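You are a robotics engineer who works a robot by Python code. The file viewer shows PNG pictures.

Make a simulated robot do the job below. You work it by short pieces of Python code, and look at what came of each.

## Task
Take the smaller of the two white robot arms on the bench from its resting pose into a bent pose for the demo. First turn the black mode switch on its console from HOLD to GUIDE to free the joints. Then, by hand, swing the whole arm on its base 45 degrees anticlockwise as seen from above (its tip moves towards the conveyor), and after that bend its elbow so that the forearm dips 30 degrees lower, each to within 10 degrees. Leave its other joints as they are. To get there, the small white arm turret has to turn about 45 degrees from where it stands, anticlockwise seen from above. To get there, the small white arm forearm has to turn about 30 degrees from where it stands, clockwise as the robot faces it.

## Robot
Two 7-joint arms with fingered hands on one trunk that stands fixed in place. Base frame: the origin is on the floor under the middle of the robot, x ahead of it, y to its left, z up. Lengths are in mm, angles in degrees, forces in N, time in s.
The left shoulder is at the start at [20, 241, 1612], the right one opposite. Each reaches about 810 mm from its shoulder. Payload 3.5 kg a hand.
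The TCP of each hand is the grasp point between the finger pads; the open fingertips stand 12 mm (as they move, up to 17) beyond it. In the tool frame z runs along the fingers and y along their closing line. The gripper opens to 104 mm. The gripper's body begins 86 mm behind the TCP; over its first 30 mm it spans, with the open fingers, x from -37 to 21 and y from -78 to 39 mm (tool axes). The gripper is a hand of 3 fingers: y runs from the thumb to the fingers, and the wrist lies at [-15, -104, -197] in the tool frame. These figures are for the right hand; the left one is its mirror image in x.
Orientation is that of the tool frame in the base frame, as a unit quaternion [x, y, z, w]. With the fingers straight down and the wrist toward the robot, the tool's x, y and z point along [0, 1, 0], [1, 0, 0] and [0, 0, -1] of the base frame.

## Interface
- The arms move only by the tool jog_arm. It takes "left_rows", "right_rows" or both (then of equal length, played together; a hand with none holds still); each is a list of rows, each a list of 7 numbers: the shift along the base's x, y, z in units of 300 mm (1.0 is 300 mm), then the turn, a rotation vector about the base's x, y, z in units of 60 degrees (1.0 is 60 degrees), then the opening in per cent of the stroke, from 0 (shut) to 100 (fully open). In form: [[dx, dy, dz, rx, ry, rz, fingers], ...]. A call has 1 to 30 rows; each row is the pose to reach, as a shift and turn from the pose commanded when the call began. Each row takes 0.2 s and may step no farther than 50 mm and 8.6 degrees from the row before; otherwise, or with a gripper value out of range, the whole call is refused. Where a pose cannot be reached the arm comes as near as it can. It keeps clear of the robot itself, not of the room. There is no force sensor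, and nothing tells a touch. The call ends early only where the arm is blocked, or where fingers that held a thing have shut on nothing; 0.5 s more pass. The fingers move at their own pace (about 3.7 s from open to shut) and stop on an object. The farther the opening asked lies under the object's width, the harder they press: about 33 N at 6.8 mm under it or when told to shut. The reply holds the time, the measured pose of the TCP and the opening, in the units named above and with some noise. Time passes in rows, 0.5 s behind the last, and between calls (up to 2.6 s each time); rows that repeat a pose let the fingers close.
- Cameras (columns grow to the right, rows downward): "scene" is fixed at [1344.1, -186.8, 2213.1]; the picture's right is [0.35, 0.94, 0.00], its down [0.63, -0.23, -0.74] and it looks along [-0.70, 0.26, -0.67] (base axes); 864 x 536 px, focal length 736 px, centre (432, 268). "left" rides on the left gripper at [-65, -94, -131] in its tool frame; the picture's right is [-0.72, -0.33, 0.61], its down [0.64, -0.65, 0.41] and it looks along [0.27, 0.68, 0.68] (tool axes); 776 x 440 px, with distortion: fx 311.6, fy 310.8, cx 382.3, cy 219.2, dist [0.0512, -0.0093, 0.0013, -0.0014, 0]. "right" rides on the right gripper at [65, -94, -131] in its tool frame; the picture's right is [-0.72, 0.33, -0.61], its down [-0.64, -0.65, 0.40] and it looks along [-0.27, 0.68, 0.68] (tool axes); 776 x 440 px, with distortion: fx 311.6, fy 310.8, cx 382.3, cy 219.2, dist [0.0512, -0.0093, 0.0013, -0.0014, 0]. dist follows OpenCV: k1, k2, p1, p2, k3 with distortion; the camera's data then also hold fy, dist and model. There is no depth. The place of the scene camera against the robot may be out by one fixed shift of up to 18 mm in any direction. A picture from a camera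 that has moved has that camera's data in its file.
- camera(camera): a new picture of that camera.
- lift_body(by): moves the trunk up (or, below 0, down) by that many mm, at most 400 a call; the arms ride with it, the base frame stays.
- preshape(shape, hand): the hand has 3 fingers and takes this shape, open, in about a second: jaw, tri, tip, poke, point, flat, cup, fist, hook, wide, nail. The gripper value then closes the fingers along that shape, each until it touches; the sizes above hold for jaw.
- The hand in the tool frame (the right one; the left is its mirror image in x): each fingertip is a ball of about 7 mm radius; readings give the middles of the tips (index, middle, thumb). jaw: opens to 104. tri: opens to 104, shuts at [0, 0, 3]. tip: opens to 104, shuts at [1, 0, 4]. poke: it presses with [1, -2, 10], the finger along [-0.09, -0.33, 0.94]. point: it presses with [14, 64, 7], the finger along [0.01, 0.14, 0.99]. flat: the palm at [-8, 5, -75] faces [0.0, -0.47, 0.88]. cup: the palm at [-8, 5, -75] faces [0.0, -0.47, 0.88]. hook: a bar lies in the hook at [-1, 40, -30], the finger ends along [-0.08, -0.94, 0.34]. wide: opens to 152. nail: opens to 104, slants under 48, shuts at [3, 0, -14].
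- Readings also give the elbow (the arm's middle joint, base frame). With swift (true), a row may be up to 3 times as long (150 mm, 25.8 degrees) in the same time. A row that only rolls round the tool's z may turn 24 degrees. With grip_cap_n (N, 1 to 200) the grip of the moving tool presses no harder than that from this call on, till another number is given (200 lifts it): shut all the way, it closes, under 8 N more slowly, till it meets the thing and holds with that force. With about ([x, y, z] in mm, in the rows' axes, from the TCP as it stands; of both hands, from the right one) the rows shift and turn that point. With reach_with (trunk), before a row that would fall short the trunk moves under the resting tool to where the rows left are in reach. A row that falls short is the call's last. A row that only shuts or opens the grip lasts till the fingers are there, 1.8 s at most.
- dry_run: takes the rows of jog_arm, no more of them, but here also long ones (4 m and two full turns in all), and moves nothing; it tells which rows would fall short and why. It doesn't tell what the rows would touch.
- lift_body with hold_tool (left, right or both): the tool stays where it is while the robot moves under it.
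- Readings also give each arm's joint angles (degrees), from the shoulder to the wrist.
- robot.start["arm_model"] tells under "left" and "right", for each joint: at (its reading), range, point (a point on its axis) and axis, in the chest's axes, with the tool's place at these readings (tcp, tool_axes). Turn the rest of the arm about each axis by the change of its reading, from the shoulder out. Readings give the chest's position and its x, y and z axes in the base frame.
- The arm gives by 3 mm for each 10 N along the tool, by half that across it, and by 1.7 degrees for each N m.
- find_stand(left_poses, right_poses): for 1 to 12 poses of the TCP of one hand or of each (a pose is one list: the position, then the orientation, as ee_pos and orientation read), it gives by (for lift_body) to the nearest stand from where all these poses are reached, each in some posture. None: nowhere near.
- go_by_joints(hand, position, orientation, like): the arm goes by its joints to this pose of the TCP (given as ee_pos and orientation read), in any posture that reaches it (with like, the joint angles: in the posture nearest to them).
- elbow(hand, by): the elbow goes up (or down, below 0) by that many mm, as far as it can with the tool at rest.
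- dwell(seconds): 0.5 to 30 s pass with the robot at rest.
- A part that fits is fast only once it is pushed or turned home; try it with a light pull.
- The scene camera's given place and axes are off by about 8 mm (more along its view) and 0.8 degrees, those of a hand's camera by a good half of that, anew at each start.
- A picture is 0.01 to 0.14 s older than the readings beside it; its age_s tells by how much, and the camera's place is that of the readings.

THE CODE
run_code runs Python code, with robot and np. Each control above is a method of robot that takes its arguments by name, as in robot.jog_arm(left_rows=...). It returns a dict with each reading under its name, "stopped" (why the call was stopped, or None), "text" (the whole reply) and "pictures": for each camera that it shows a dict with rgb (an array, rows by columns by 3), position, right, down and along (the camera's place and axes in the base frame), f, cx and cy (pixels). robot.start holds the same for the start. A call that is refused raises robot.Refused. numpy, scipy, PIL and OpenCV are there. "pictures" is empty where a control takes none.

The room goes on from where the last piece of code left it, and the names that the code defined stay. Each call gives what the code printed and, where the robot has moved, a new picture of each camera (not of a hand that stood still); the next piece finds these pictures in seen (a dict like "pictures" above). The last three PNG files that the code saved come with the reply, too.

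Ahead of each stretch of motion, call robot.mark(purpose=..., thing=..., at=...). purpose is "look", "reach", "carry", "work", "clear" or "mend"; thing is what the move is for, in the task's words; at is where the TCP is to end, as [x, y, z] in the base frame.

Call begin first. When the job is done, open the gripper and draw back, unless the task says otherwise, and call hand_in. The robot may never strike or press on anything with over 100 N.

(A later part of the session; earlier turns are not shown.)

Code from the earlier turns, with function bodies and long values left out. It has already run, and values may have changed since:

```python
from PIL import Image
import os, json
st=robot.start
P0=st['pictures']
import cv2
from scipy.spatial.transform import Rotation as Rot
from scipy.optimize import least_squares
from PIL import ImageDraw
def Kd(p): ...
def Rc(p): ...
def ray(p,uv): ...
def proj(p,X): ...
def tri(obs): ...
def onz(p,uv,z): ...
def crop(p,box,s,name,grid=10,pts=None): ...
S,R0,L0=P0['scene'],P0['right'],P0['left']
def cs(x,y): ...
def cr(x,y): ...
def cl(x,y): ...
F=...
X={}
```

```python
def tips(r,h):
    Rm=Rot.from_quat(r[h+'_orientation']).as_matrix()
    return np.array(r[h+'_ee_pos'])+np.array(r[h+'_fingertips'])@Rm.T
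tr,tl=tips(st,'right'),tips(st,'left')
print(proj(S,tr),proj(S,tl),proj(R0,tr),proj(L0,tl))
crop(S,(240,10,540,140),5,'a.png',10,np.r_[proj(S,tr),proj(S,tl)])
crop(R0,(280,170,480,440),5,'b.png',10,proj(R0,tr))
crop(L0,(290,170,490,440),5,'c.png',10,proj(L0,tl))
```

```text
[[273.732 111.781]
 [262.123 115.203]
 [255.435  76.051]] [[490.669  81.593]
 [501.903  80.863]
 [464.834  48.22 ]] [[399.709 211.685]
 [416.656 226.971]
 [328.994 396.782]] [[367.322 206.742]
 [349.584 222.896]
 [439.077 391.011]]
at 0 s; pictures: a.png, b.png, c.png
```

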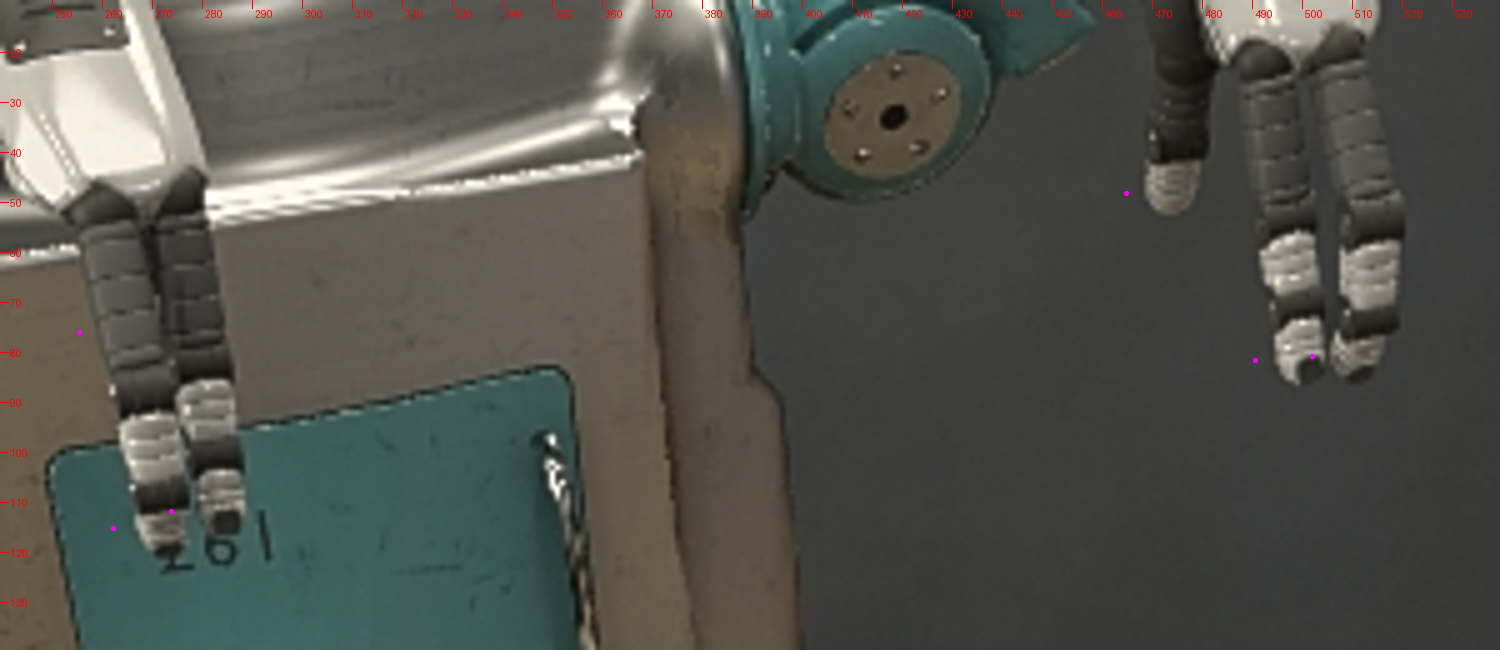

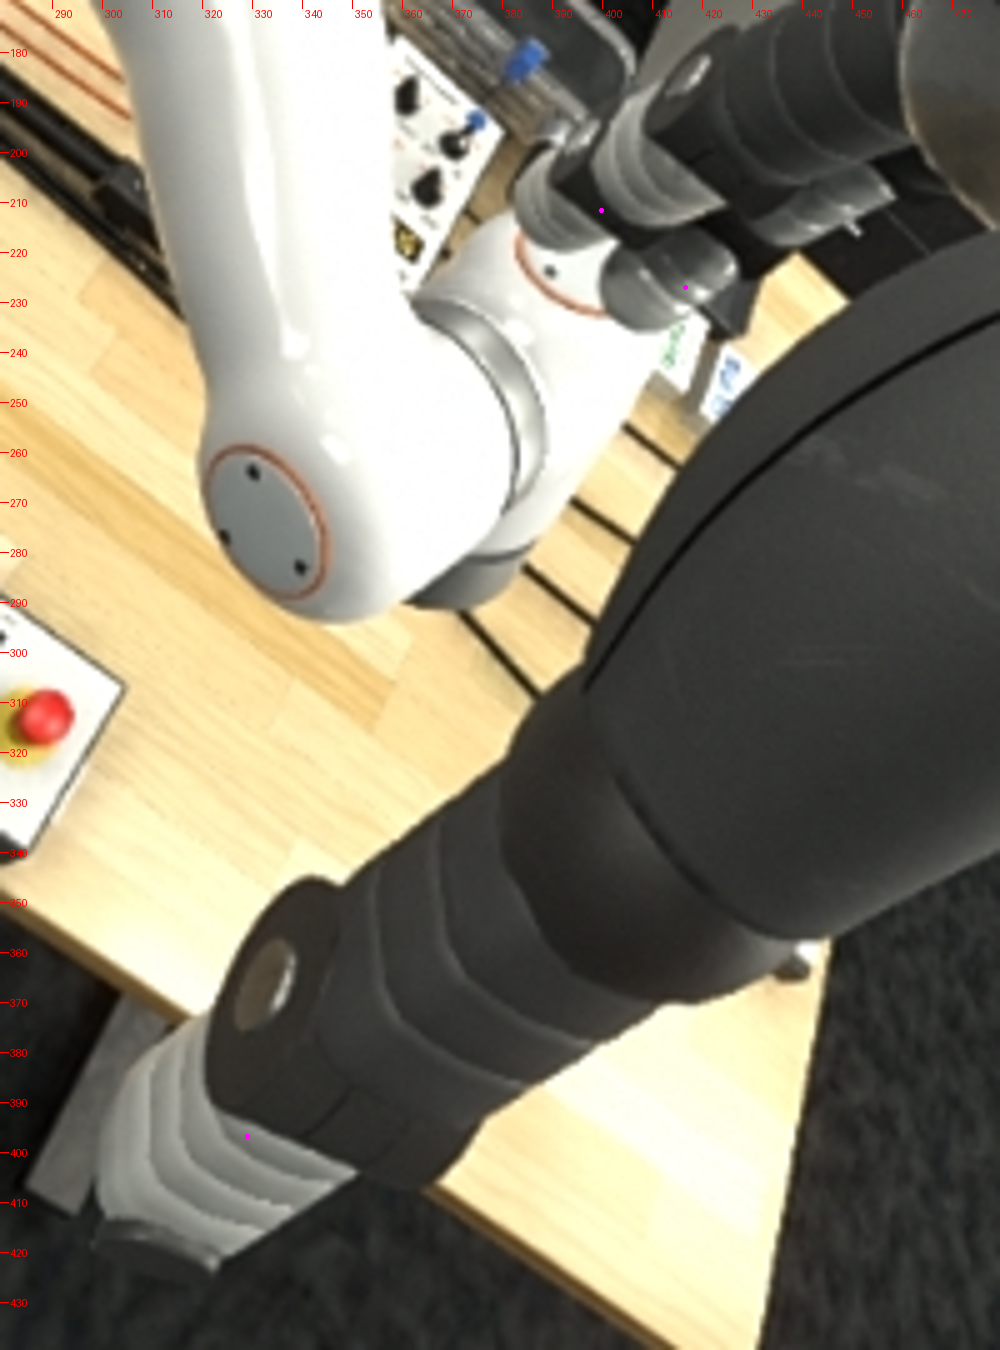

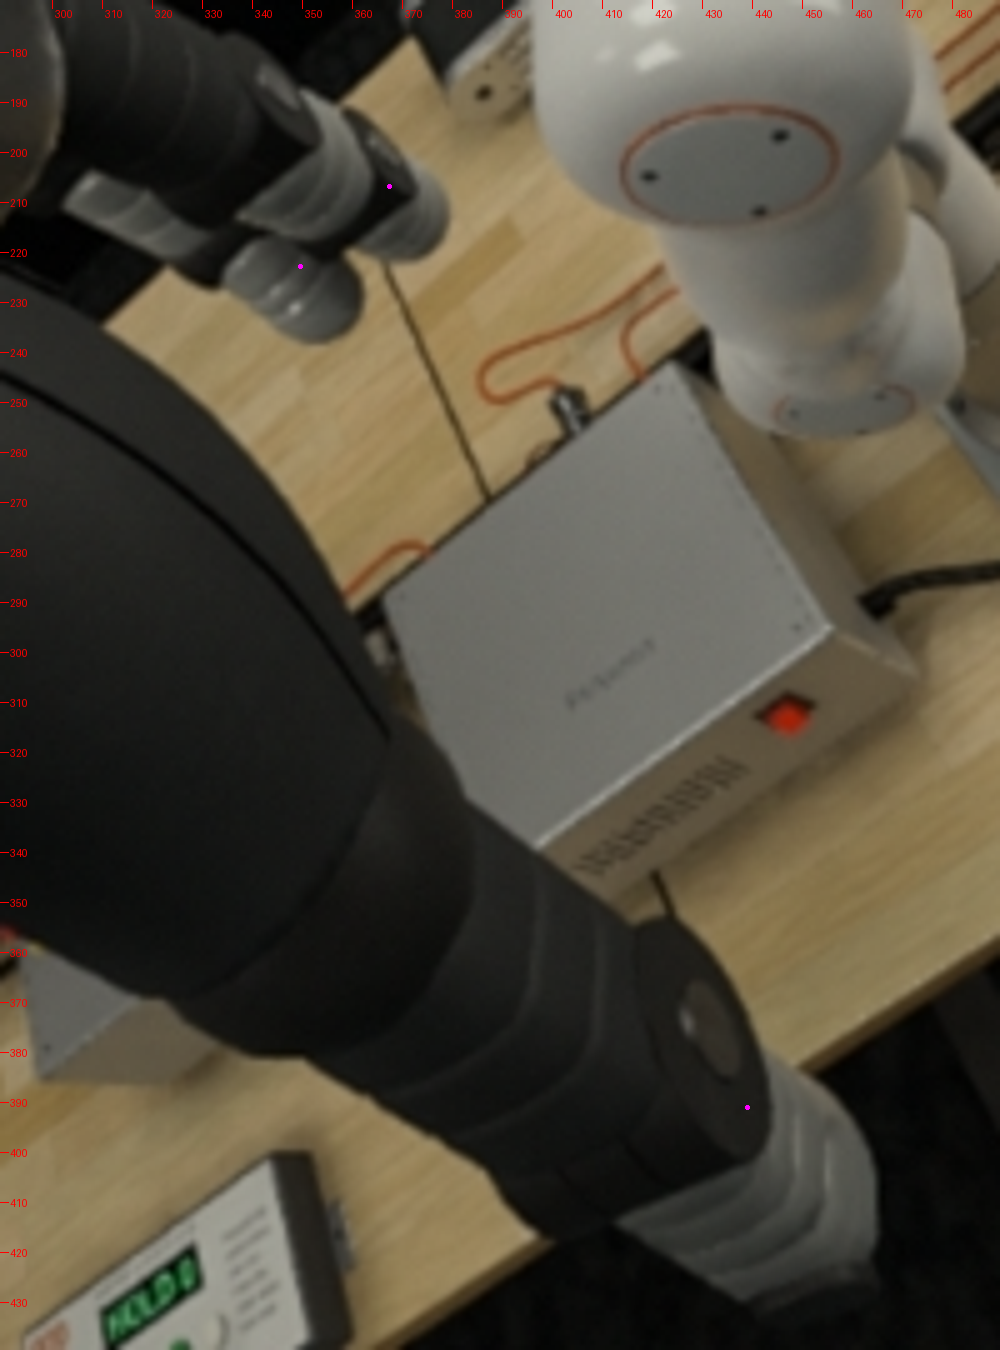

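```python
crop(S,(480,370,800,536),5,'a.png',10)
crop(R0,(0,0,240,210),6,'b.png',10)
crop(L0,(340,170,550,370),6,'c.png',10)
```

```text
at 0 s; pictures: a.png, b.png, c.png
```

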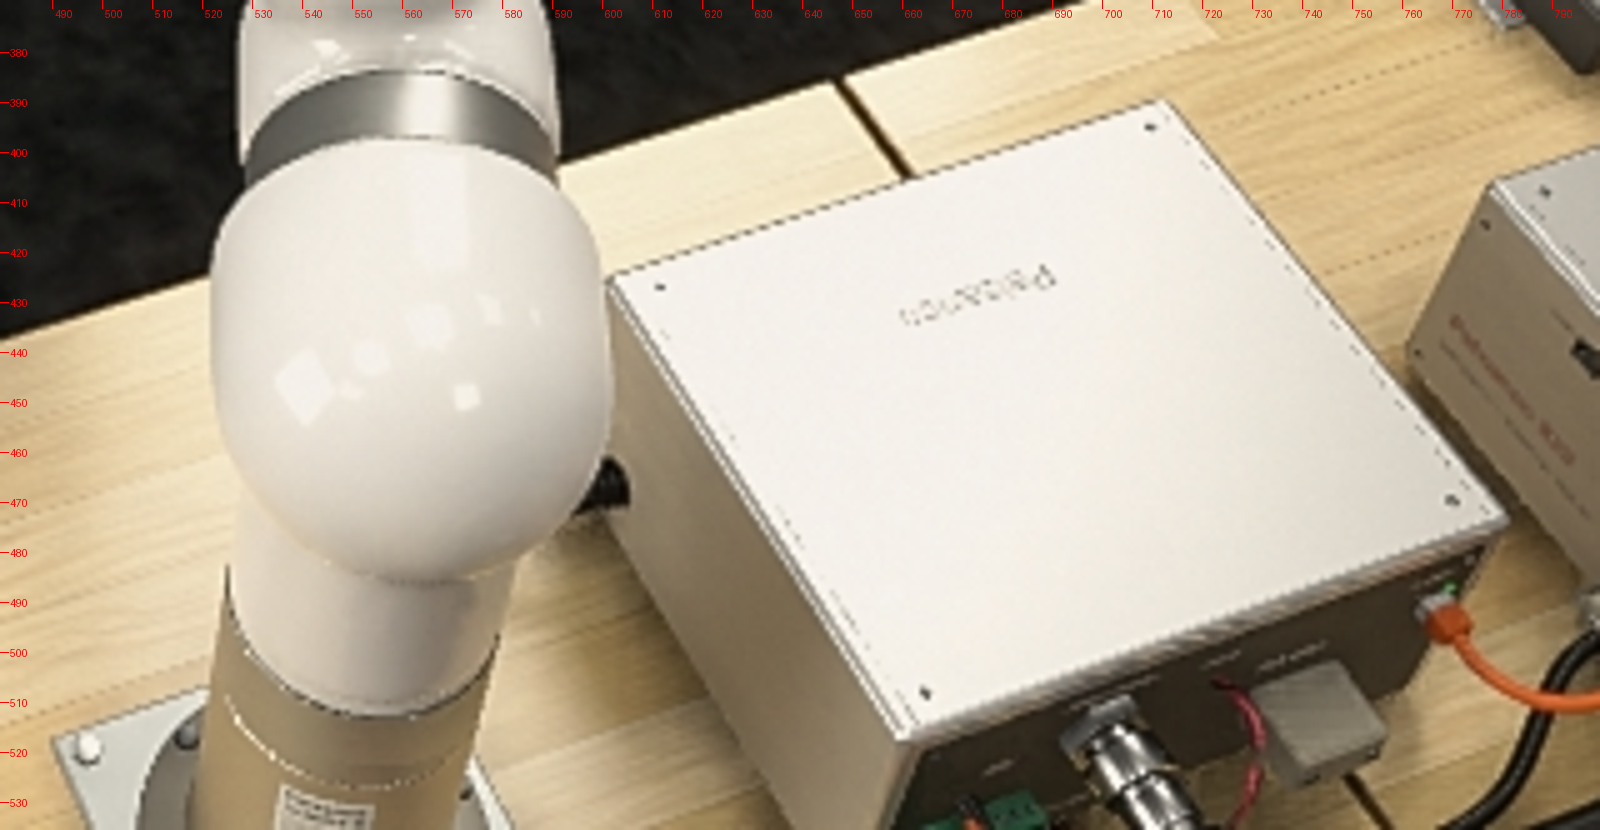

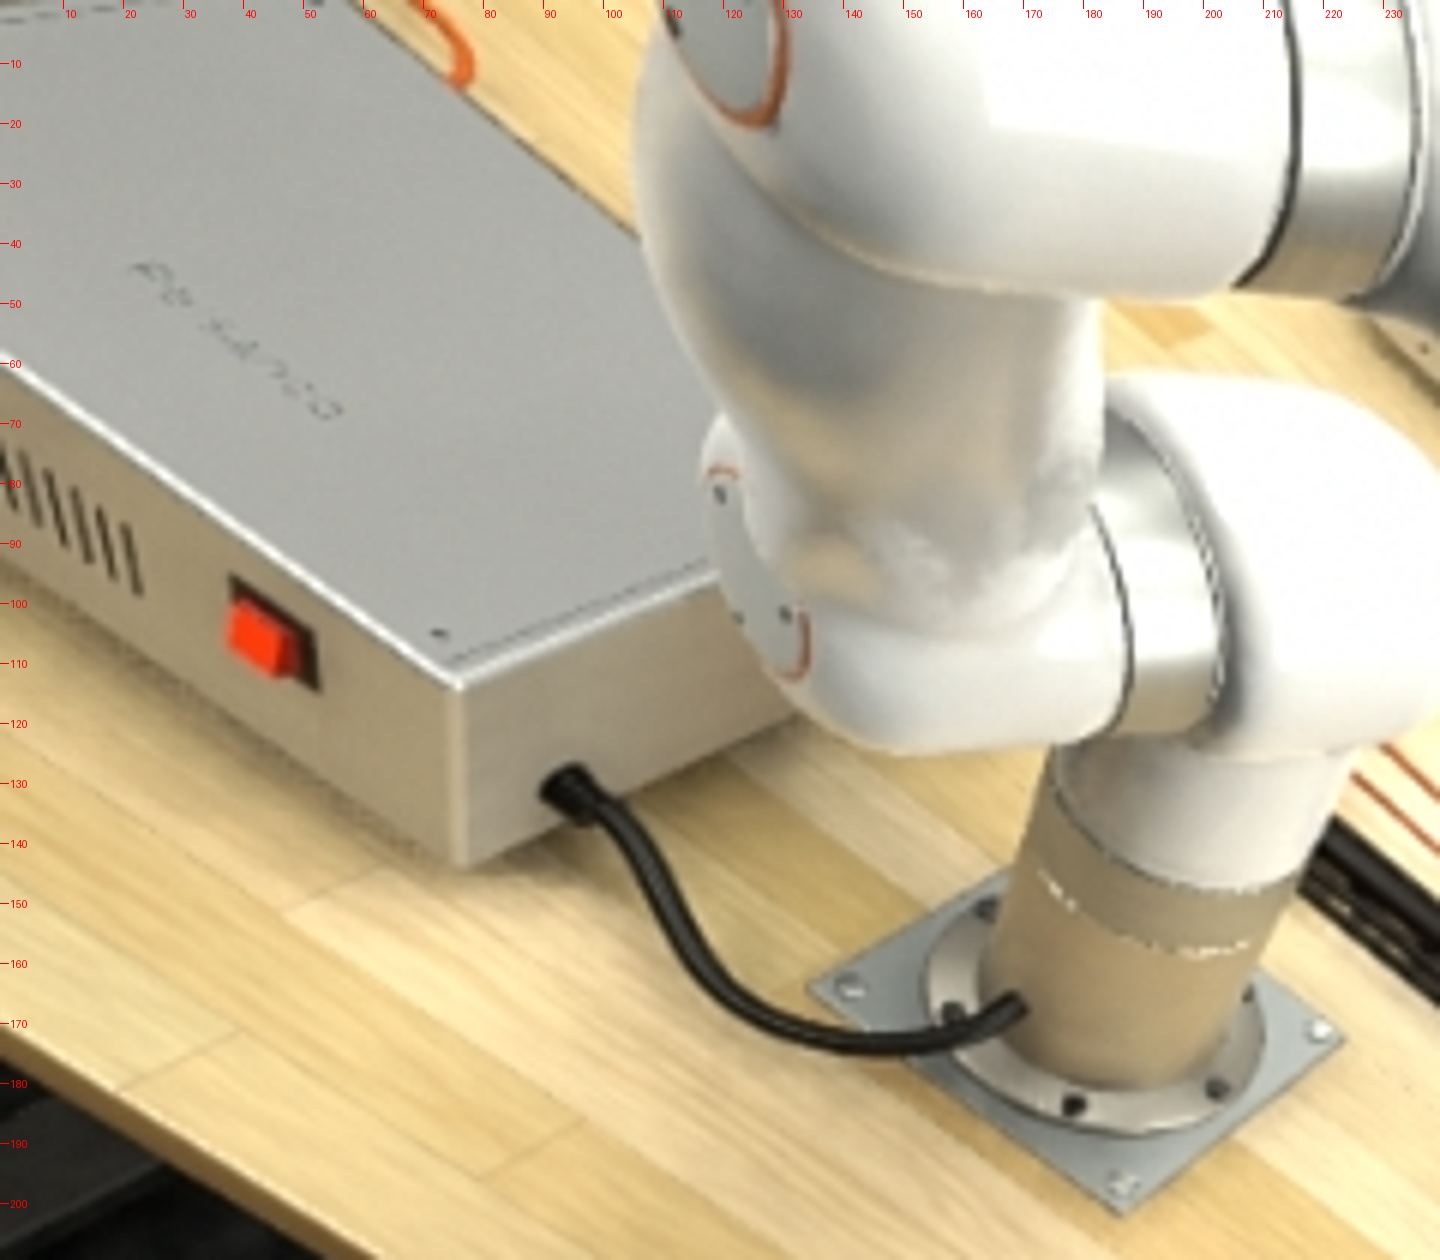

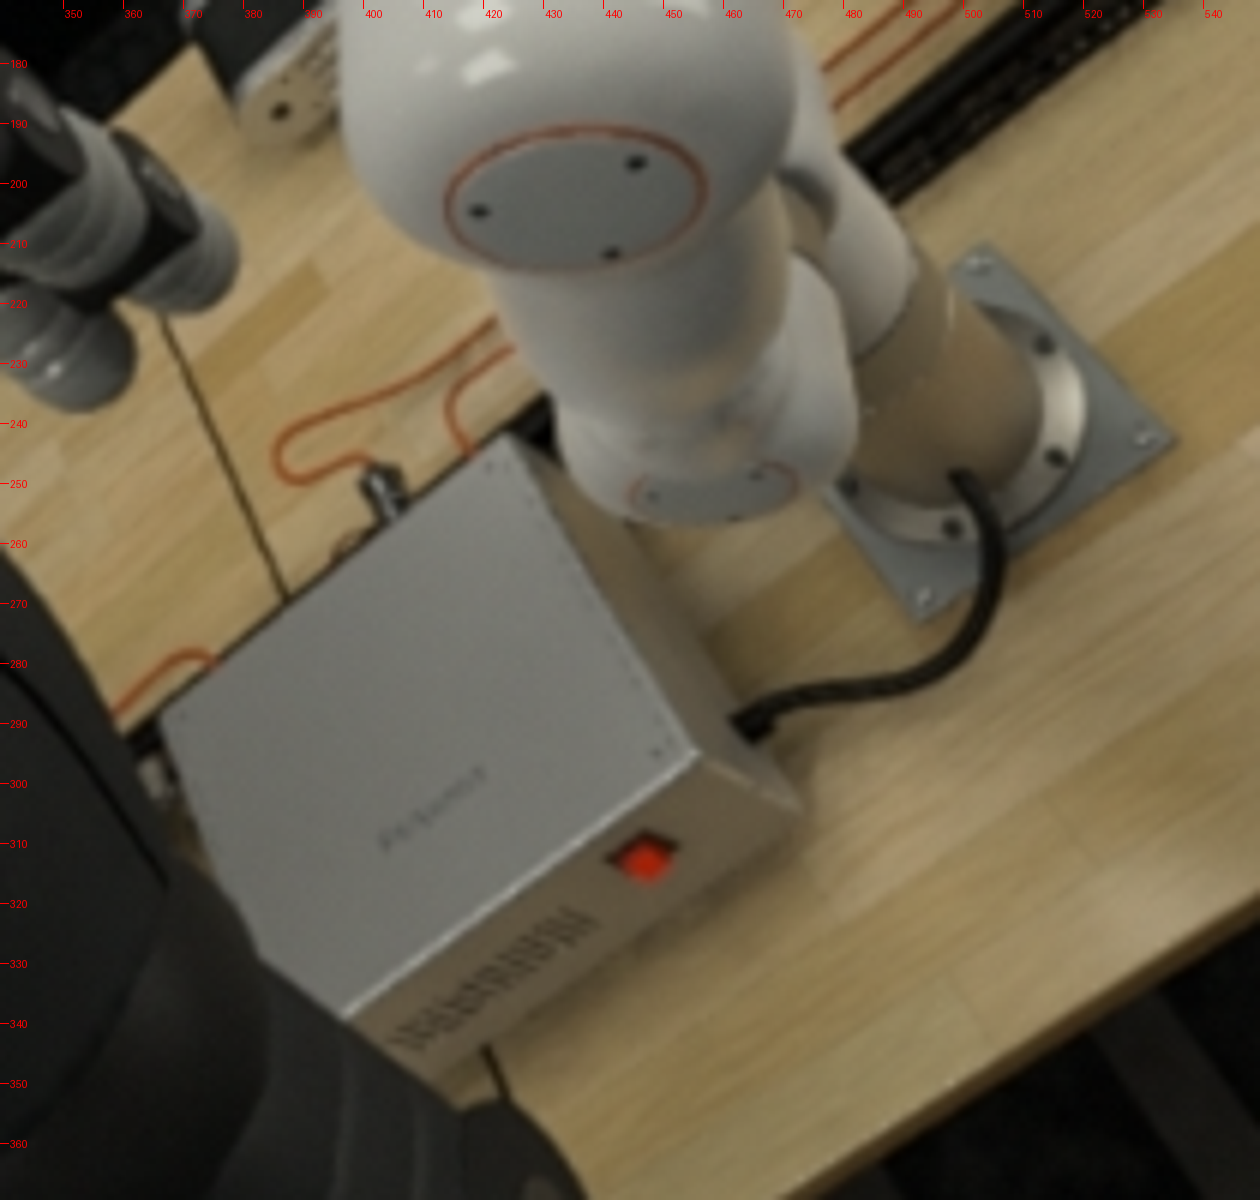

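```python
def cc(x0,y0,s): return lambda x,y:(x0+x/s-.5,y0+y/s-.5)
s2,r2,l2=cc(480,370,5),cc(0,0,6),cc(340,170,6)
PICS={'S0':('scene',S),'R0':('right',R0),'L0':('left',L0)}
OBS={}
for k,v in F.items():
    OBS[k]={n:u for n,u in zip(('S0','R0','L0'),v) if u is not None}
OBS.update({
'boxs1':{'S0':s2(660,287),'R0':r2(439,633),'L0':l2(657,753)},
'boxs2':{'S0':s2(925,692),'L0':l2(489,466)},
'boxs3':{'S0':s2(1452,500),'L0':l2(183,716)},
'plNR':{'S0':s2(88,747),'R0':r2(1124,1184),'L0':l2(1146,437)},
'plNL':{'R0':r2(850,987),'L0':l2(925,598)},
'plFR':{'R0':r2(1320,1029),'L0':l2(980,264)},
'fl1':{'S0':s2(186,737),'R0':r2(1074,1104),'L0':l2(1055,458)},
'fl2':{'R0':r2(1217,1088),'L0':l2(1044,345)},
'fl3':{'R0':r2(953,1012),'L0':l2(952,527)},
'fl4':{'R0':r2(987,908),'L0':l2(849,486)},
'sh1':{'R0':r2(720,494),'L0':l2(653,496)},
'sh2':{'R0':r2(785,614),'L0':l2(757,476)},
'sh3':{'R0':r2(738,618),'L0':l2(735,517)},
'el3':{'R0':r2(674,28),'L0':l2(612,253)},
'redfar':{'R0':cc(90,0,4)(1221,655),'L0':cc(380,0,4)(511,130)},
})
KNOWN=[('S0',tr[0],(283.5,111.5),1.),('S0',tr[1],(271.5,115.5),1.),('S0',tl[0],(499.3,81.3),1.),('S0',tl[1],(511,80.6),1.),('S0',tl[2],(473.6,47.3),1.),
('R0',tr[0],(391.5,211),3.),('R0',tr[1],(409,227),3.),('L0',tl[0],(370.5,213),3.),('L0',tl[1],(353.3,229.3),3.)]
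def corr(p,e):
    q=dict(p);Rm=Rc(p)
    q['position']=np.array(p['position'])+Rm.T@e[3:]
    R2=Rot.from_rotvec(np.radians(e[:3])).as_matrix().T@Rm
    q['right'],q['down'],q['along']=R2
    return q
cams=['scene','right','left']
LEVEL=[['dTL','dBL','dTR','dBR','pTL','pBL','pTR','pBR'],['boxs1','boxs2','boxs3'],['plNR','plNL','plFR'],['fl1','fl2','fl3','fl4'],['blue','green','white']]
def BA(verbose=True):
    global E,X
    keys=list(OBS)
    X0=[tri([(PICS[n][1],np.array(u)) for n,u in OBS[k].items()])[0] for k in keys]
    def res(x):
        e={c:x[6*i:6*i+6] for i,c in enumerate(cams)}
        Q={n:corr(p,e[c]) for n,(c,p) in PICS.items()}
        Xs=dict(zip(keys,x[18:].reshape(-1,3)))
        r=[]
        for n in Q:
            ks=[k for k in keys if n in OBS[k]]
            if ks: r+=list(((proj(Q[n],[Xs[k] for k in ks])-np.array([OBS[k][n] for k in ks]))/0.4).ravel())
        for n,P,u,s in KNOWN: r+=list((proj(Q[n],P)[0]-u)/s)
        for g in LEVEL:
            z=np.array([Xs[k][2] for k in g]); r+=list((z-z.mean())/0.7)
        r+=list(e['scene'][:3]/.5)+list(e['scene'][3:]/9)
        for c in cams[1:]: r+=list(e[c][:3]/.35)+list(e[c][3:]/3)
        return np.array(r)
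    so=least_squares(res,np.r_[np.zeros(18),np.ravel(X0)],loss='soft_l1',f_scale=2,x_scale='jac')
    E={c:so.x[6*i:6*i+6] for i,c in enumerate(cams)}
    X=dict(zip(keys,so.x[18:].reshape(-1,3)))
    sd=np.sqrt(np.diag(np.linalg.inv(so.jac.T@so.jac)))
    if verbose:
        print('cost',so.cost,len(so.fun)); print(E); print(sd[:18])
        for i,k in enumerate(keys): print(k,X[k].round(1),sd[18+3*i:21+3*i].round(1),[np.round(proj(corr(PICS[n][1],E[PICS[n][0]]),X[k])[0]-u,1).tolist() for n,u in OBS[k].items()])
BA()
```

```text
cost 15.023873981030729 203
{'scene': array([ -0.085,  -0.102,  -0.093, -10.991,  -1.363,  -0.4  ]), 'right': array([ 0.038,  0.552, -0.205,  3.559,  0.26 , -0.161]), 'left': array([-0.083,  0.246,  0.222, -2.043, -3.301,  1.333])}
[0.282 0.262 0.156 5.41  5.509 4.001 0.211 0.227 0.173 1.462 1.406 1.724
 0.238 0.181 0.193 1.495 1.394 1.523]
blue [ 563.5 -130.6  954.3] [2.8 2.2 5.4] [[0.1, -0.0], [0.1, 0.0], [0.0, -0.0]]
green [ 563.4 -169.1  954.3] [2.9 2.3 5.4] [[0.2, -0.0], [0.2, 0.2], [0.0, 0.0]]
white [ 563.5 -201.8  954.3] [2.9 2.4 5.4] [[0.1, 0.0], [0.2, 0.0], [0.1, 0.1]]
red [ 581.6 -234.2  978.6] [2.9 2.4 5.2] [[-0.1, -0.1], [0.2, 0.1], [-0.1, 0.1]]
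dTL [ 616.6 -103.1  949.7] [2.9 2.2 5.4] [[-0.2, 0.1], [-0.0, -0.2], [0.0, 0.2]]
dBL [ 589.9 -102.7  949.9] [2.8 2.2 5.4] [[-0.2, 0.2], [-0.3, 0.0], [-0.1, 0.0]]
dTR [ 616.7 -197.   949.5] [2.9 2.4 5.4] [[0.1, -0.0], [0.0, 0.1], [-0.0, -0.1]]
dBR [ 590.1 -197.   949.8] [2.9 2.4 5.4] [[-0.1, 0.1], [-0.2, 0.2], [-0.1, -0.0]]
pTL [631.9 -29.1 949.5] [2.8 2.2 5.4] [[0.2, -0.0], [-0.1, 0.0], [0.1, -0.2]]
pBL [531.1 -29.2 949.4] [2.8 2.1 5.4] [[0.1, -0.1], [0.1, -0.2], [0.1, -0.0]]
pTR [ 631.6 -270.4  949.6] [3.2 2.8 5.4] [[-0.0, 0.1], [-0.0, -0.0]]
pBR [ 530.7 -270.   949.4] [3.1 2.7 5.4] [[-0.2, -0.2], [0.0, -0.3]]
knobdisc [565.4 -65.8 952.3] [2.8 2.1 5.4] [[0.1, -0.0], [0.1, 0.0], [0.1, 0.0]]
grom [616.5  10.5 910.9] [2.9 2.3 5.8] [[-0.0, -0.0], [0.1, -0.1], [-0.0, 0.1]]
boxs1 [ 664.9  418.  1036.6] [2.7 3.1 4.6] [[-0.2, -0.0], [0.0, -0.1], [-0.1, 0.0]]
boxs2 [ 846.9  417.7 1036.8] [2.9 3.4 4.7] [[0.0, 0.0], [0.1, 0.0]]
boxs3 [ 847.2  642.3 1036.8] [3.3 4.6 4.7] [[0.1, -0.0], [0.2, 0.0]]
plNR [707.3 166.  918.7] [2.9 2.6 5.8] [[-0.5, 0.1], [-0.5, -0.1], [-0.4, -0.2]]
plNL [706.8 293.5 918.7] [3.1 3.1 5.8] [[-0.2, 0.3], [-0.2, -0.3]]
plFR [836.6 166.1 918.6] [3.6 2.9 5.9] [[-0.3, 0.1], [-0.0, -0.4]]
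fl1 [720.4 202.  926.9] [2.9 2.7 5.7] [[0.4, -0.1], [0.0, 0.2], [0.3, -0.2]]
fl2 [771.1 171.4 926.9] [3.2 2.7 5.8] [[0.1, -0.1], [0.0, 0.2]]
fl3 [722.6 261.2 926.9] [3.1 3.  5.8] [[0.1, -0.1], [0.1, 0.1]]
fl4 [773.8 289.5 927. ] [3.3 3.1 5.8] [[0.1, 0.0], [-0.1, 0.2]]
sh1 [ 641.5  310.2 1241.1] [3.2 2.6 4.8] [[0.1, -0.1], [0.1, 0.1]]
sh2 [ 625.8  276.7 1235.8] [3.1 2.4 4.7] [[-0.1, 0.1], [-0.0, -0.1]]
sh3 [ 635.4  296.8 1205.2] [3.2 2.6 5.1] [[0.2, -0.2], [0.1, 0.3]]
el3 [ 532.3  233.8 1497.4] [2.6 1.7 2.8] [[-0.0, 0.0], [-0.0, -0.0]]
redfar [1390.7 -280.6 1000.3] [15.2  6.3 12.8] [[0.1, -0.1], [0.1, 0.1]]
at 0 s; pictures: none, as the robot has not moved
```

```python
def C(n): return corr(PICS[n][1],E[PICS[n][0]])
Sc,Rr,Lc=C('S0'),C('R0'),C('L0')
B=(X['plNL']+X['plFR']+X['fl2']+X['fl4'])/4;B[2]=0
print('B',B)
shc=(X['sh1']+X['sh2']+X['sh3'])/3
n0=shc-B;n0[2]=0;print(np.linalg.norm(n0));n0/=np.linalg.norm(n0);u0=np.cross([0,0,1],n0)
print(n0,u0,np.degrees(np.arctan2(u0[1],u0[0])))
def loc(P): d=P-B;return np.array([d@u0,d@n0,d[2]])
def onplane(p,uv,P,n):
    o,v=ray(p,np.array(uv));return o+v*((P-o)@n)/(v@n)
els=[onplane(Lc,l2(*u),X['el3'],n0) for u in [(480,211),(636,162),(612,253)]]
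print([loc(e) for e in els],loc(np.mean(els,0)),loc(shc))
elc=np.mean(els,0)
s3=cc(200,170,3.5);r3=cc(90,0,4);l3=cc(380,0,4)
for d in (-30,-40,-50,-60):
    q=[loc(onplane(Sc,s3(*u),B+d*n0,n0)) for u in [(1099,387),(1044,434),(1127,445)]]
    print(d,np.mean(q,0),q)
ring,e=tri([(Sc,np.array(s3(632,373))),(Rr,np.array(r3(885,553))),(Lc,np.array(l3(782,222)))]);print('ring',ring,loc(ring),e)
for d in (60,70,80,90,100):
    q=[loc(onplane(Rr,r3(*u),B+d*n0,n0)) for u in [(962,1058),(940,1110),(1000,1134)]]
    print(d,np.mean(q,0),q)
for su in [(240,370),(190,392),(251,419)]:
    P,e=tri([(Sc,np.array(s3(*su))),(Rr,np.array(r3(1200,897)))]);print(loc(P),e)
```

```text
B [772.077 230.113   0.   ]
152.15494720513624
[-0.906  0.424  0.   ] [-0.424 -0.906  0.   ] -115.06402268011732
[array([  84.542,  218.733, 1528.402]), array([ 118.55 ,  218.733, 1525.022]), array([  98.226,  218.733, 1497.257])] [ 100.44   218.733 1516.894] [  -0.     152.155 1227.374]
-30 [ 105.394  -30.    1580.7  ] [array([ 103.472,  -30.   , 1597.958]), array([ 121.228,  -30.   , 1573.563]), array([  91.483,  -30.   , 1570.579])]
-40 [ 106.01   -40.    1590.228] [array([ 104.117,  -40.   , 1607.226]), array([ 121.605,  -40.   , 1583.198]), array([  92.308,  -40.   , 1580.259])]
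-50 [ 106.626  -50.    1599.756] [array([ 104.761,  -50.   , 1616.495]), array([ 121.983,  -50.   , 1592.833]), array([  93.133,  -50.   , 1589.939])]
-60 [ 107.241  -60.    1609.284] [array([ 105.406,  -60.   , 1625.763]), array([ 122.36 ,  -60.   , 1602.469]), array([  93.957,  -60.   , 1599.619])]
ring [ 585.602    2.701 1497.573] [ 284.994   72.578 1497.573] [array([ 1.7, -1.1]), array([1.5, 2.7]), array([-1.6,  0.5])]
60 [ 462.835   60.    1355.879] [array([ 446.028,   60.   , 1368.244]), array([ 460.611,   60.   , 1334.951]), array([ 481.866,   60.   , 1364.442])]
70 [ 462.38    70.    1370.365] [array([ 446.11 ,   70.   , 1382.335]), array([ 460.227,   70.   , 1350.105]), array([ 480.802,   70.   , 1378.654])]
80 [ 461.925   80.    1384.85 ] [array([ 446.192,   80.   , 1396.425]), array([ 459.843,   80.   , 1365.26 ]), array([ 479.739,   80.   , 1392.866])]
90 [ 461.47    90.    1399.336] [array([ 446.274,   90.   , 1410.516]), array([ 459.459,   90.   , 1380.415]), array([ 478.676,   90.   , 1407.078])]
100 [ 461.015  100.    1413.822] [array([ 446.356,  100.   , 1424.606]), array([ 459.075,  100.   , 1395.569]), array([ 477.612,  100.   , 1421.29 ])]
[ 440.543   41.21  1513.778] [array([ 0.1, -0.1]), array([0., 0.])]
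[ 449.347   31.7   1509.025] [array([7. , 0.4]), array([4.8, 4.3])]
[ 437.481   27.301 1500.364] [array([-2. , -0.2]), array([-1.3, -1.3])]
at 0 s; pictures: none, as the robot has not moved
```

```python
crop(L0,(130,340,400,440),5,'a.png',10)
crop(S,(750,300,864,400),9,'b.png',10)
for uv in [(253.5,437.5),(282,413),(281,378)]: print(onz(Lc,np.array(uv),914))
for uv in [l2(920,622),l2(1178,438),l2(985,240)]: print(onz(Lc,np.array(uv),914))
def Rtool(z,y):
    z=np.array(z,float);z/=np.linalg.norm(z);y=np.array(y,float);y-=z*(y@z);y/=np.linalg.norm(y)
    return np.array([np.cross(y,z),y,z]).T
def pose(P,Rm): return [float(a) for a in P]+[float(a) for a in Rot.from_matrix(Rm).as_quat()]
def Rz(a): return Rot.from_euler('z',a,degrees=True).as_matrix()
def W(u,n,z,a=0): return B+Rz(a)@(u*u0+n*n0)+np.array([0,0,z])
import inspect
for hand in ('left','right'):
  for uu in (200,285,340):
    for tilt in (30,50,65):
        a=45;n=Rz(a)@n0
        t=np.radians(tilt)
        Rm=Rtool(-n*np.sin(t)+np.array([0,0,-np.cos(t)]),-n*np.cos(t)+np.array([0,0,np.sin(t)]))
        r=robot.find_stand(**{hand+'_poses':[pose(W(uu,73,1500,a),Rm)]})
        print(hand,uu,tilt,r['text'])
```

```text
[ 744.68  1441.927  914.   ]
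[ 752.475 1268.413  914.   ]
[ 877.904 1255.705  914.   ]
[699.297 303.149 914.   ]
[698.737 155.333 914.   ]
[847.953 156.538 914.   ]
left 200 30 by: None
left 200 50 by: None
left 200 65 by: None
left 285 30 by: None
left 285 50 by: None
left 285 65 by: None
left 340 30 by: None
left 340 50 by: None
left 340 65 by: None
right 200 30 by: None
right 200 50 by: None
right 200 65 by: None
right 285 30 by: None
right 285 50 by: None
right 285 65 by: None
right 340 30 by: None
right 340 50 by: None
right 340 65 by: None
at 0 s; pictures: scene, a.png, b.png
```

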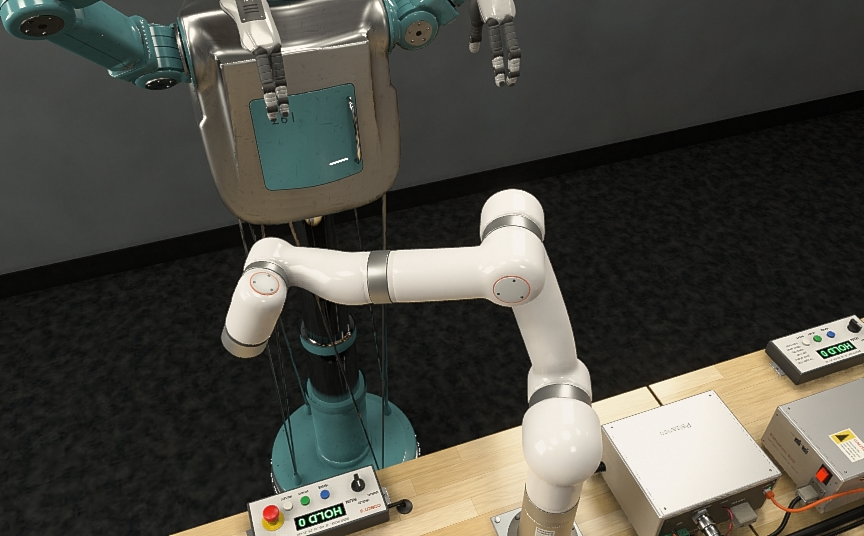

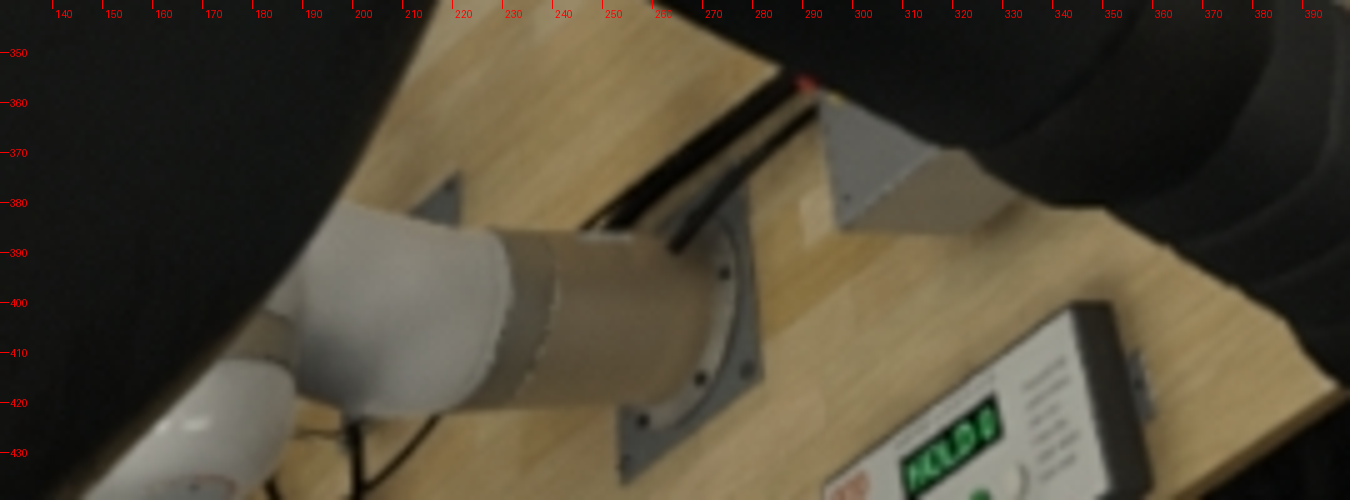

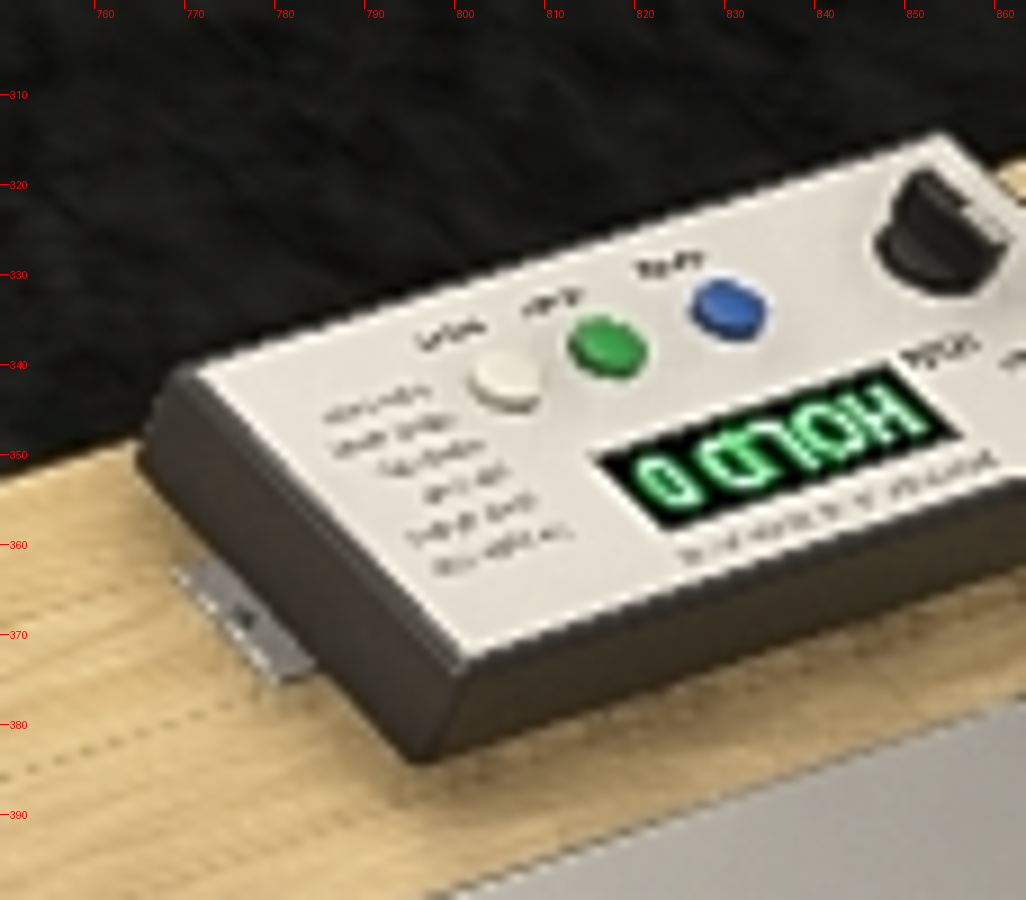

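```python
def tiltR(t,yaw=0):
    t=np.radians(t)
    return Rz(yaw)@Rtool([np.sin(t),0,-np.cos(t)],[np.cos(t),0,np.sin(t)])
for z in (1600,1500,1400,1300,1200,1100,1000):
    for t in (62,):
        lo,hi=600,1100;best=None
        for i in range(7):
            m=(lo+hi)/2
            r=robot.find_stand(right_poses=[pose([m,-240,z],tiltR(t))])
            if r.get('by') is not None: lo=m;best=r['text']
            else: hi=m
        print(z,t,lo,best)
print(r)
print(robot.find_stand(right_poses=[pose([565,-66,965],tiltR(0,90))]))
```

```text
1600 62 795.3125 by: 0.0
1500 62 795.3125 by: -100.0
1400 62 807.03125 by: -300.0
1300 62 838.28125 by: -500.0
1200 62 877.34375 by: -600.0
1100 62 924.21875 by: -700.0
1000 62 951.5625 by: -700.0
{'stopped': None, 'text': 'by: None', 'by': None, 'pictures': {}}
{'stopped': None, 'text': 'by: -600.0', 'by': -600.0, 'pictures': {}}
at 0 s; pictures: scene
```

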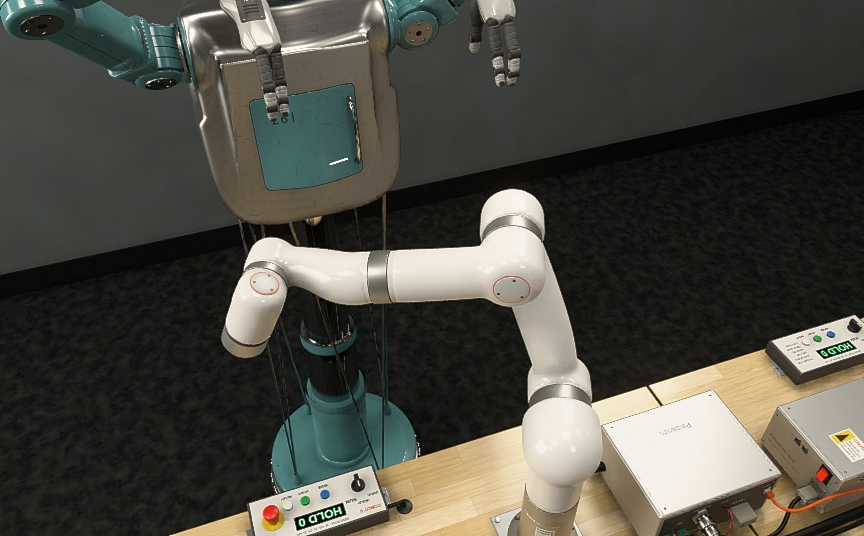

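```python
K0=np.array([565.4,-65.8,966.])
for hand,y0 in (('left',-90),('right',90),('right',-90)):
    for lean in (0,10,20):
        Rl=Rot.from_euler('y',-lean,degrees=True).as_matrix()
        ps=[pose(K0+[0,0,dz],Rz(a)@Rl@tiltR(0,y0)) for a,dz in ((0,60),(0,0),(25,0),(50,0),(50,60))]
        print(hand,y0,lean,robot.find_stand(**{hand+'_poses':ps})['text'])
def row(P0_,R0_,P,Rm,g):
    return list((np.array(P)-P0_)/300)+list(np.degrees(Rot.from_matrix(Rm@R0_.T).as_rotvec())/60)+[g]
Pr=np.array(st['right_ee_pos']);Rr0=Rot.from_quat(st['right_orientation']).as_matrix()
for x in (780,795,805,815,825):
    r=robot.dry_run(right_rows=[row(Pr,Rr0,[600,-240,1612],tiltR(62),100),row(Pr,Rr0,[x,-240,1612],tiltR(62),100)])
    print(x,r)
```

```text
left -90 0 by: -500.0
left -90 10 by: -500.0
left -90 20 by: -300.0
right 90 0 by: None
right 90 10 by: -600.0
right 90 20 by: -600.0
right -90 0 by: -600.0
right -90 10 by: -600.0
right -90 20 by: -600.0
780 {'stopped': None, 'text': 'right hand would fall short: row 1, 2 (row 1: joint 5 at its end (1 is at the shoulder); short by 62.0 mm and 13.0 degrees; another posture of the arm reaches the last pose; with reach_with the robot looks for a place from which the rows are in reach)\nright fingertips at the last pose, as now bent (base frame): [[811.0, -233.0, 1662.0], [813.0, -250.0, 1663.0], [756.0, -239.0, 1559.0]]', 'right hand would fall short': 'row 1, 2 (row 1: joint 5 at its end (1 is at the shoulder); short by 62.0 mm and 13.0 degrees; another posture of the arm reaches the last pose; with reach_with the robot looks for a place from which the rows are in reach)', 'right fingertips at the last pose, as now bent (base frame)': [[811.0, -233.0, 1662.0], [813.0, -250.0, 1663.0], [756.0, -239.0, 1559.0]], 'pictures': {}}
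795 {'stopped': None, 'text': 'right hand would fall short: row 1, 2 (row 1: joint 5 at its end (1 is at the shoulder); short by 62.0 mm and 13.0 degrees; another posture of the arm reaches the last pose; with reach_with the robot looks for a place from which the rows are in reach)\nright fingertips at the last pose, as now bent (base frame): [[826.0, -233.0, 1662.0], [828.0, -250.0, 1663.0], [771.0, -239.0, 1559.0]]', 'right hand would fall short': 'row 1, 2 (row 1: joint 5 at its end (1 is at the shoulder); short by 62.0 mm and 13.0 degrees; another posture of the arm reaches the last pose; with reach_with the robot looks for a place from which the rows are in reach)', 'right fingertips at the last pose, as now bent (base frame)': [[826.0, -233.0, 1662.0], [828.0, -250.0, 1663.0], [771.0, -239.0, 1559.0]], 'pictures': {}}
805 {'stopped': None, 'text': 'right hand would fall short: row 1, 2 (row 1: joint 5 at its end (1 is at the shoulder); short by 62.0 mm and 13.0 degrees; another posture of the arm reaches the last pose; with reach_with the robot looks for a place from which the rows are in reach)\nright fingertips at the last pose, as now bent (base frame): [[836.0, -233.0, 1662.0], [838.0, -250.0, 1663.0], [781.0, -239.0, 1559.0]]', 'right hand would fall short': 'row 1, 2 (row 1: joint 5 at its end (1 is at the shoulder); short by 62.0 mm and 13.0 degrees; another posture of the arm reaches the last pose; with reach_with the robot looks for a place from which the rows are in reach)', 'right fingertips at the last pose, as now bent (base frame)': [[836.0, -233.0, 1662.0], [838.0, -250.0, 1663.0], [781.0, -239.0, 1559.0]], 'pictures': {}}
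815 {'stopped': None, 'text': 'right hand would fall short: row 1, 2 (row 1: joint 5 at its end (1 is at the shoulder); short by 62.0 mm and 13.0 degrees; another posture of the arm reaches the last pose; with reach_with the robot looks for a place from which the rows are in reach)\nright fingertips at the last pose, as now bent (base frame): [[846.0, -233.0, 1662.0], [848.0, -250.0, 1663.0], [791.0, -239.0, 1559.0]]', 'right hand would fall short': 'row 1, 2 (row 1: joint 5 at its end (1 is at the shoulder); short by 62.0 mm and 13.0 degrees; another posture of the arm reaches the last pose; with reach_with the robot looks for a place from which the rows are in reach)', 'right fingertips at the last pose, as now bent (base frame)': [[846.0, -233.0, 1662.0], [848.0, -250.0, 1663.0], [791.0, -239.0, 1559.0]], 'pictures': {}}
825 {'stopped': None, 'text': 'right hand would fall short: row 1, 2 (row 1: joint 5 at its end (1 is at the shoulder); short by 62.0 mm and 13.0 degrees; another posture of the arm reaches the last pose; with reach_with the robot looks for a place from which the rows are in reach)\nright fingertips at the last pose, as now bent (base frame): [[856.0, -233.0, 1662.0], [858.0, -250.0, 1663.0], [801.0, -239.0, 1559.0]]', 'right hand would fall short': 'row 1, 2 (row 1: joint 5 at its end (1 is at the shoulder); short by 62.0 mm and 13.0 degrees; another posture of the arm reaches the last pose; with reach_with the robot looks for a place from which the rows are in reach)', 'right fingertips at the last pose, as now bent (base frame)': [[856.0, -233.0, 1662.0], [858.0, -250.0, 1663.0], [801.0, -239.0, 1559.0]], 'pictures': {}}
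at 0 s; pictures: scene
```

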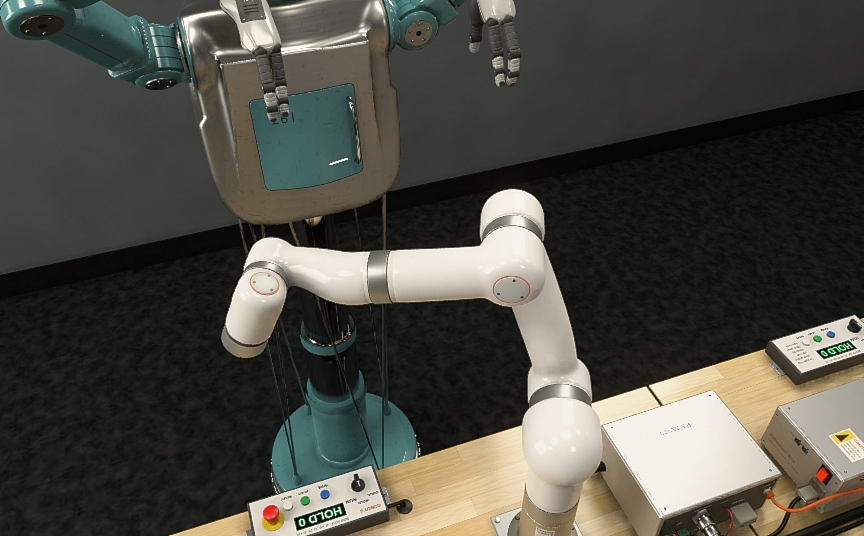

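```python
AM=st['arm_model']
def FK(h,q,chest=None):
    m=AM[h];Rm=np.eye(3);t=np.zeros(3);pts=[]
    for i in range(7):
        p=np.array(m['point'][i]);a=np.array(m['axis'][i]);a=a/np.linalg.norm(a)
        pts.append(Rm@p+t)
        Ri=Rot.from_rotvec(a*np.radians(q[i]-m['at'][i])).as_matrix()
        t=t+Rm@(p-Ri@p);Rm=Rm@Ri
    P=Rm@np.array(m['tcp'])+t;Rt=Rm@np.array(m['tool_axes']).T
    pts=np.array(pts)
    if chest is not None:
        cp,cR=chest;P=cp+cR@P;Rt=cR@Rt;pts=cp+pts@cR.T
    return P,Rt,pts
def chest_of(r): return np.array(r['chest position']),np.array(r['chest axes']).T
def IK(h,P,Rm,q0,chest,w=0.02):
    lo,hi=np.array(AM[h]['range']).T
    q0=np.clip(q0,lo+1.1,hi-1.1)
    def f(q):
        p,r,_=FK(h,q,chest)
        return np.r_[p-P,5*np.degrees(Rot.from_matrix(r@Rm.T).as_rotvec()),w*(q-q0)]
    s=least_squares(f,q0,bounds=(lo+1,hi-1))
    return s.x,np.linalg.norm(s.fun[:3]),np.linalg.norm(s.fun[3:6])/5
crop(S,(343,467,383,507),24,'a.png',5)
crop(R0,(215,262,255,302),24,'b.png',5)
crop(L0,(628,196,673,236),24,'c.png',5)
for nm,u in {'GUIDE':(cs(1063,308),cr(346,286),cl(345,698)),'HOLD':(cs(988,375),cr(433,304),cl(385,626)),'RUN':(cs(889,366),cr(474,373),cl(493,599)),'mark':(cs(948,227),cr(394,362),cl(484,659))}.items():
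    P,e=tri([(p,np.array(a)) for p,a in zip((Sc,Rr,Lc),u)]);d=P-X['knobdisc'];print(nm,P,np.degrees(np.arctan2(d[1],d[0])),e)
```

```text
GUIDE [591.461 -43.845 950.253] 40.151731919617966 [array([ 0.1, -0.1]), array([-0.,  0.]), array([ 0.1, -0.1])]
HOLD [601.944 -65.697 949.678] 0.1632777688340833 [array([ 0. , -0.1]), array([ 0. , -0.1]), array([0.1, 0. ])]
RUN [591.82  -87.222 950.111] -39.07226568197233 [array([-0. , -0.1]), array([-0., -0.]), array([ 0.1, -0. ])]
mark [573.11  -66.47  970.432] -4.9796928688227435 [array([-0.3, -0.1]), array([-0.2,  0.1]), array([-0.3, -0.1])]
at 0 s; pictures: a.png, b.png, c.png
```

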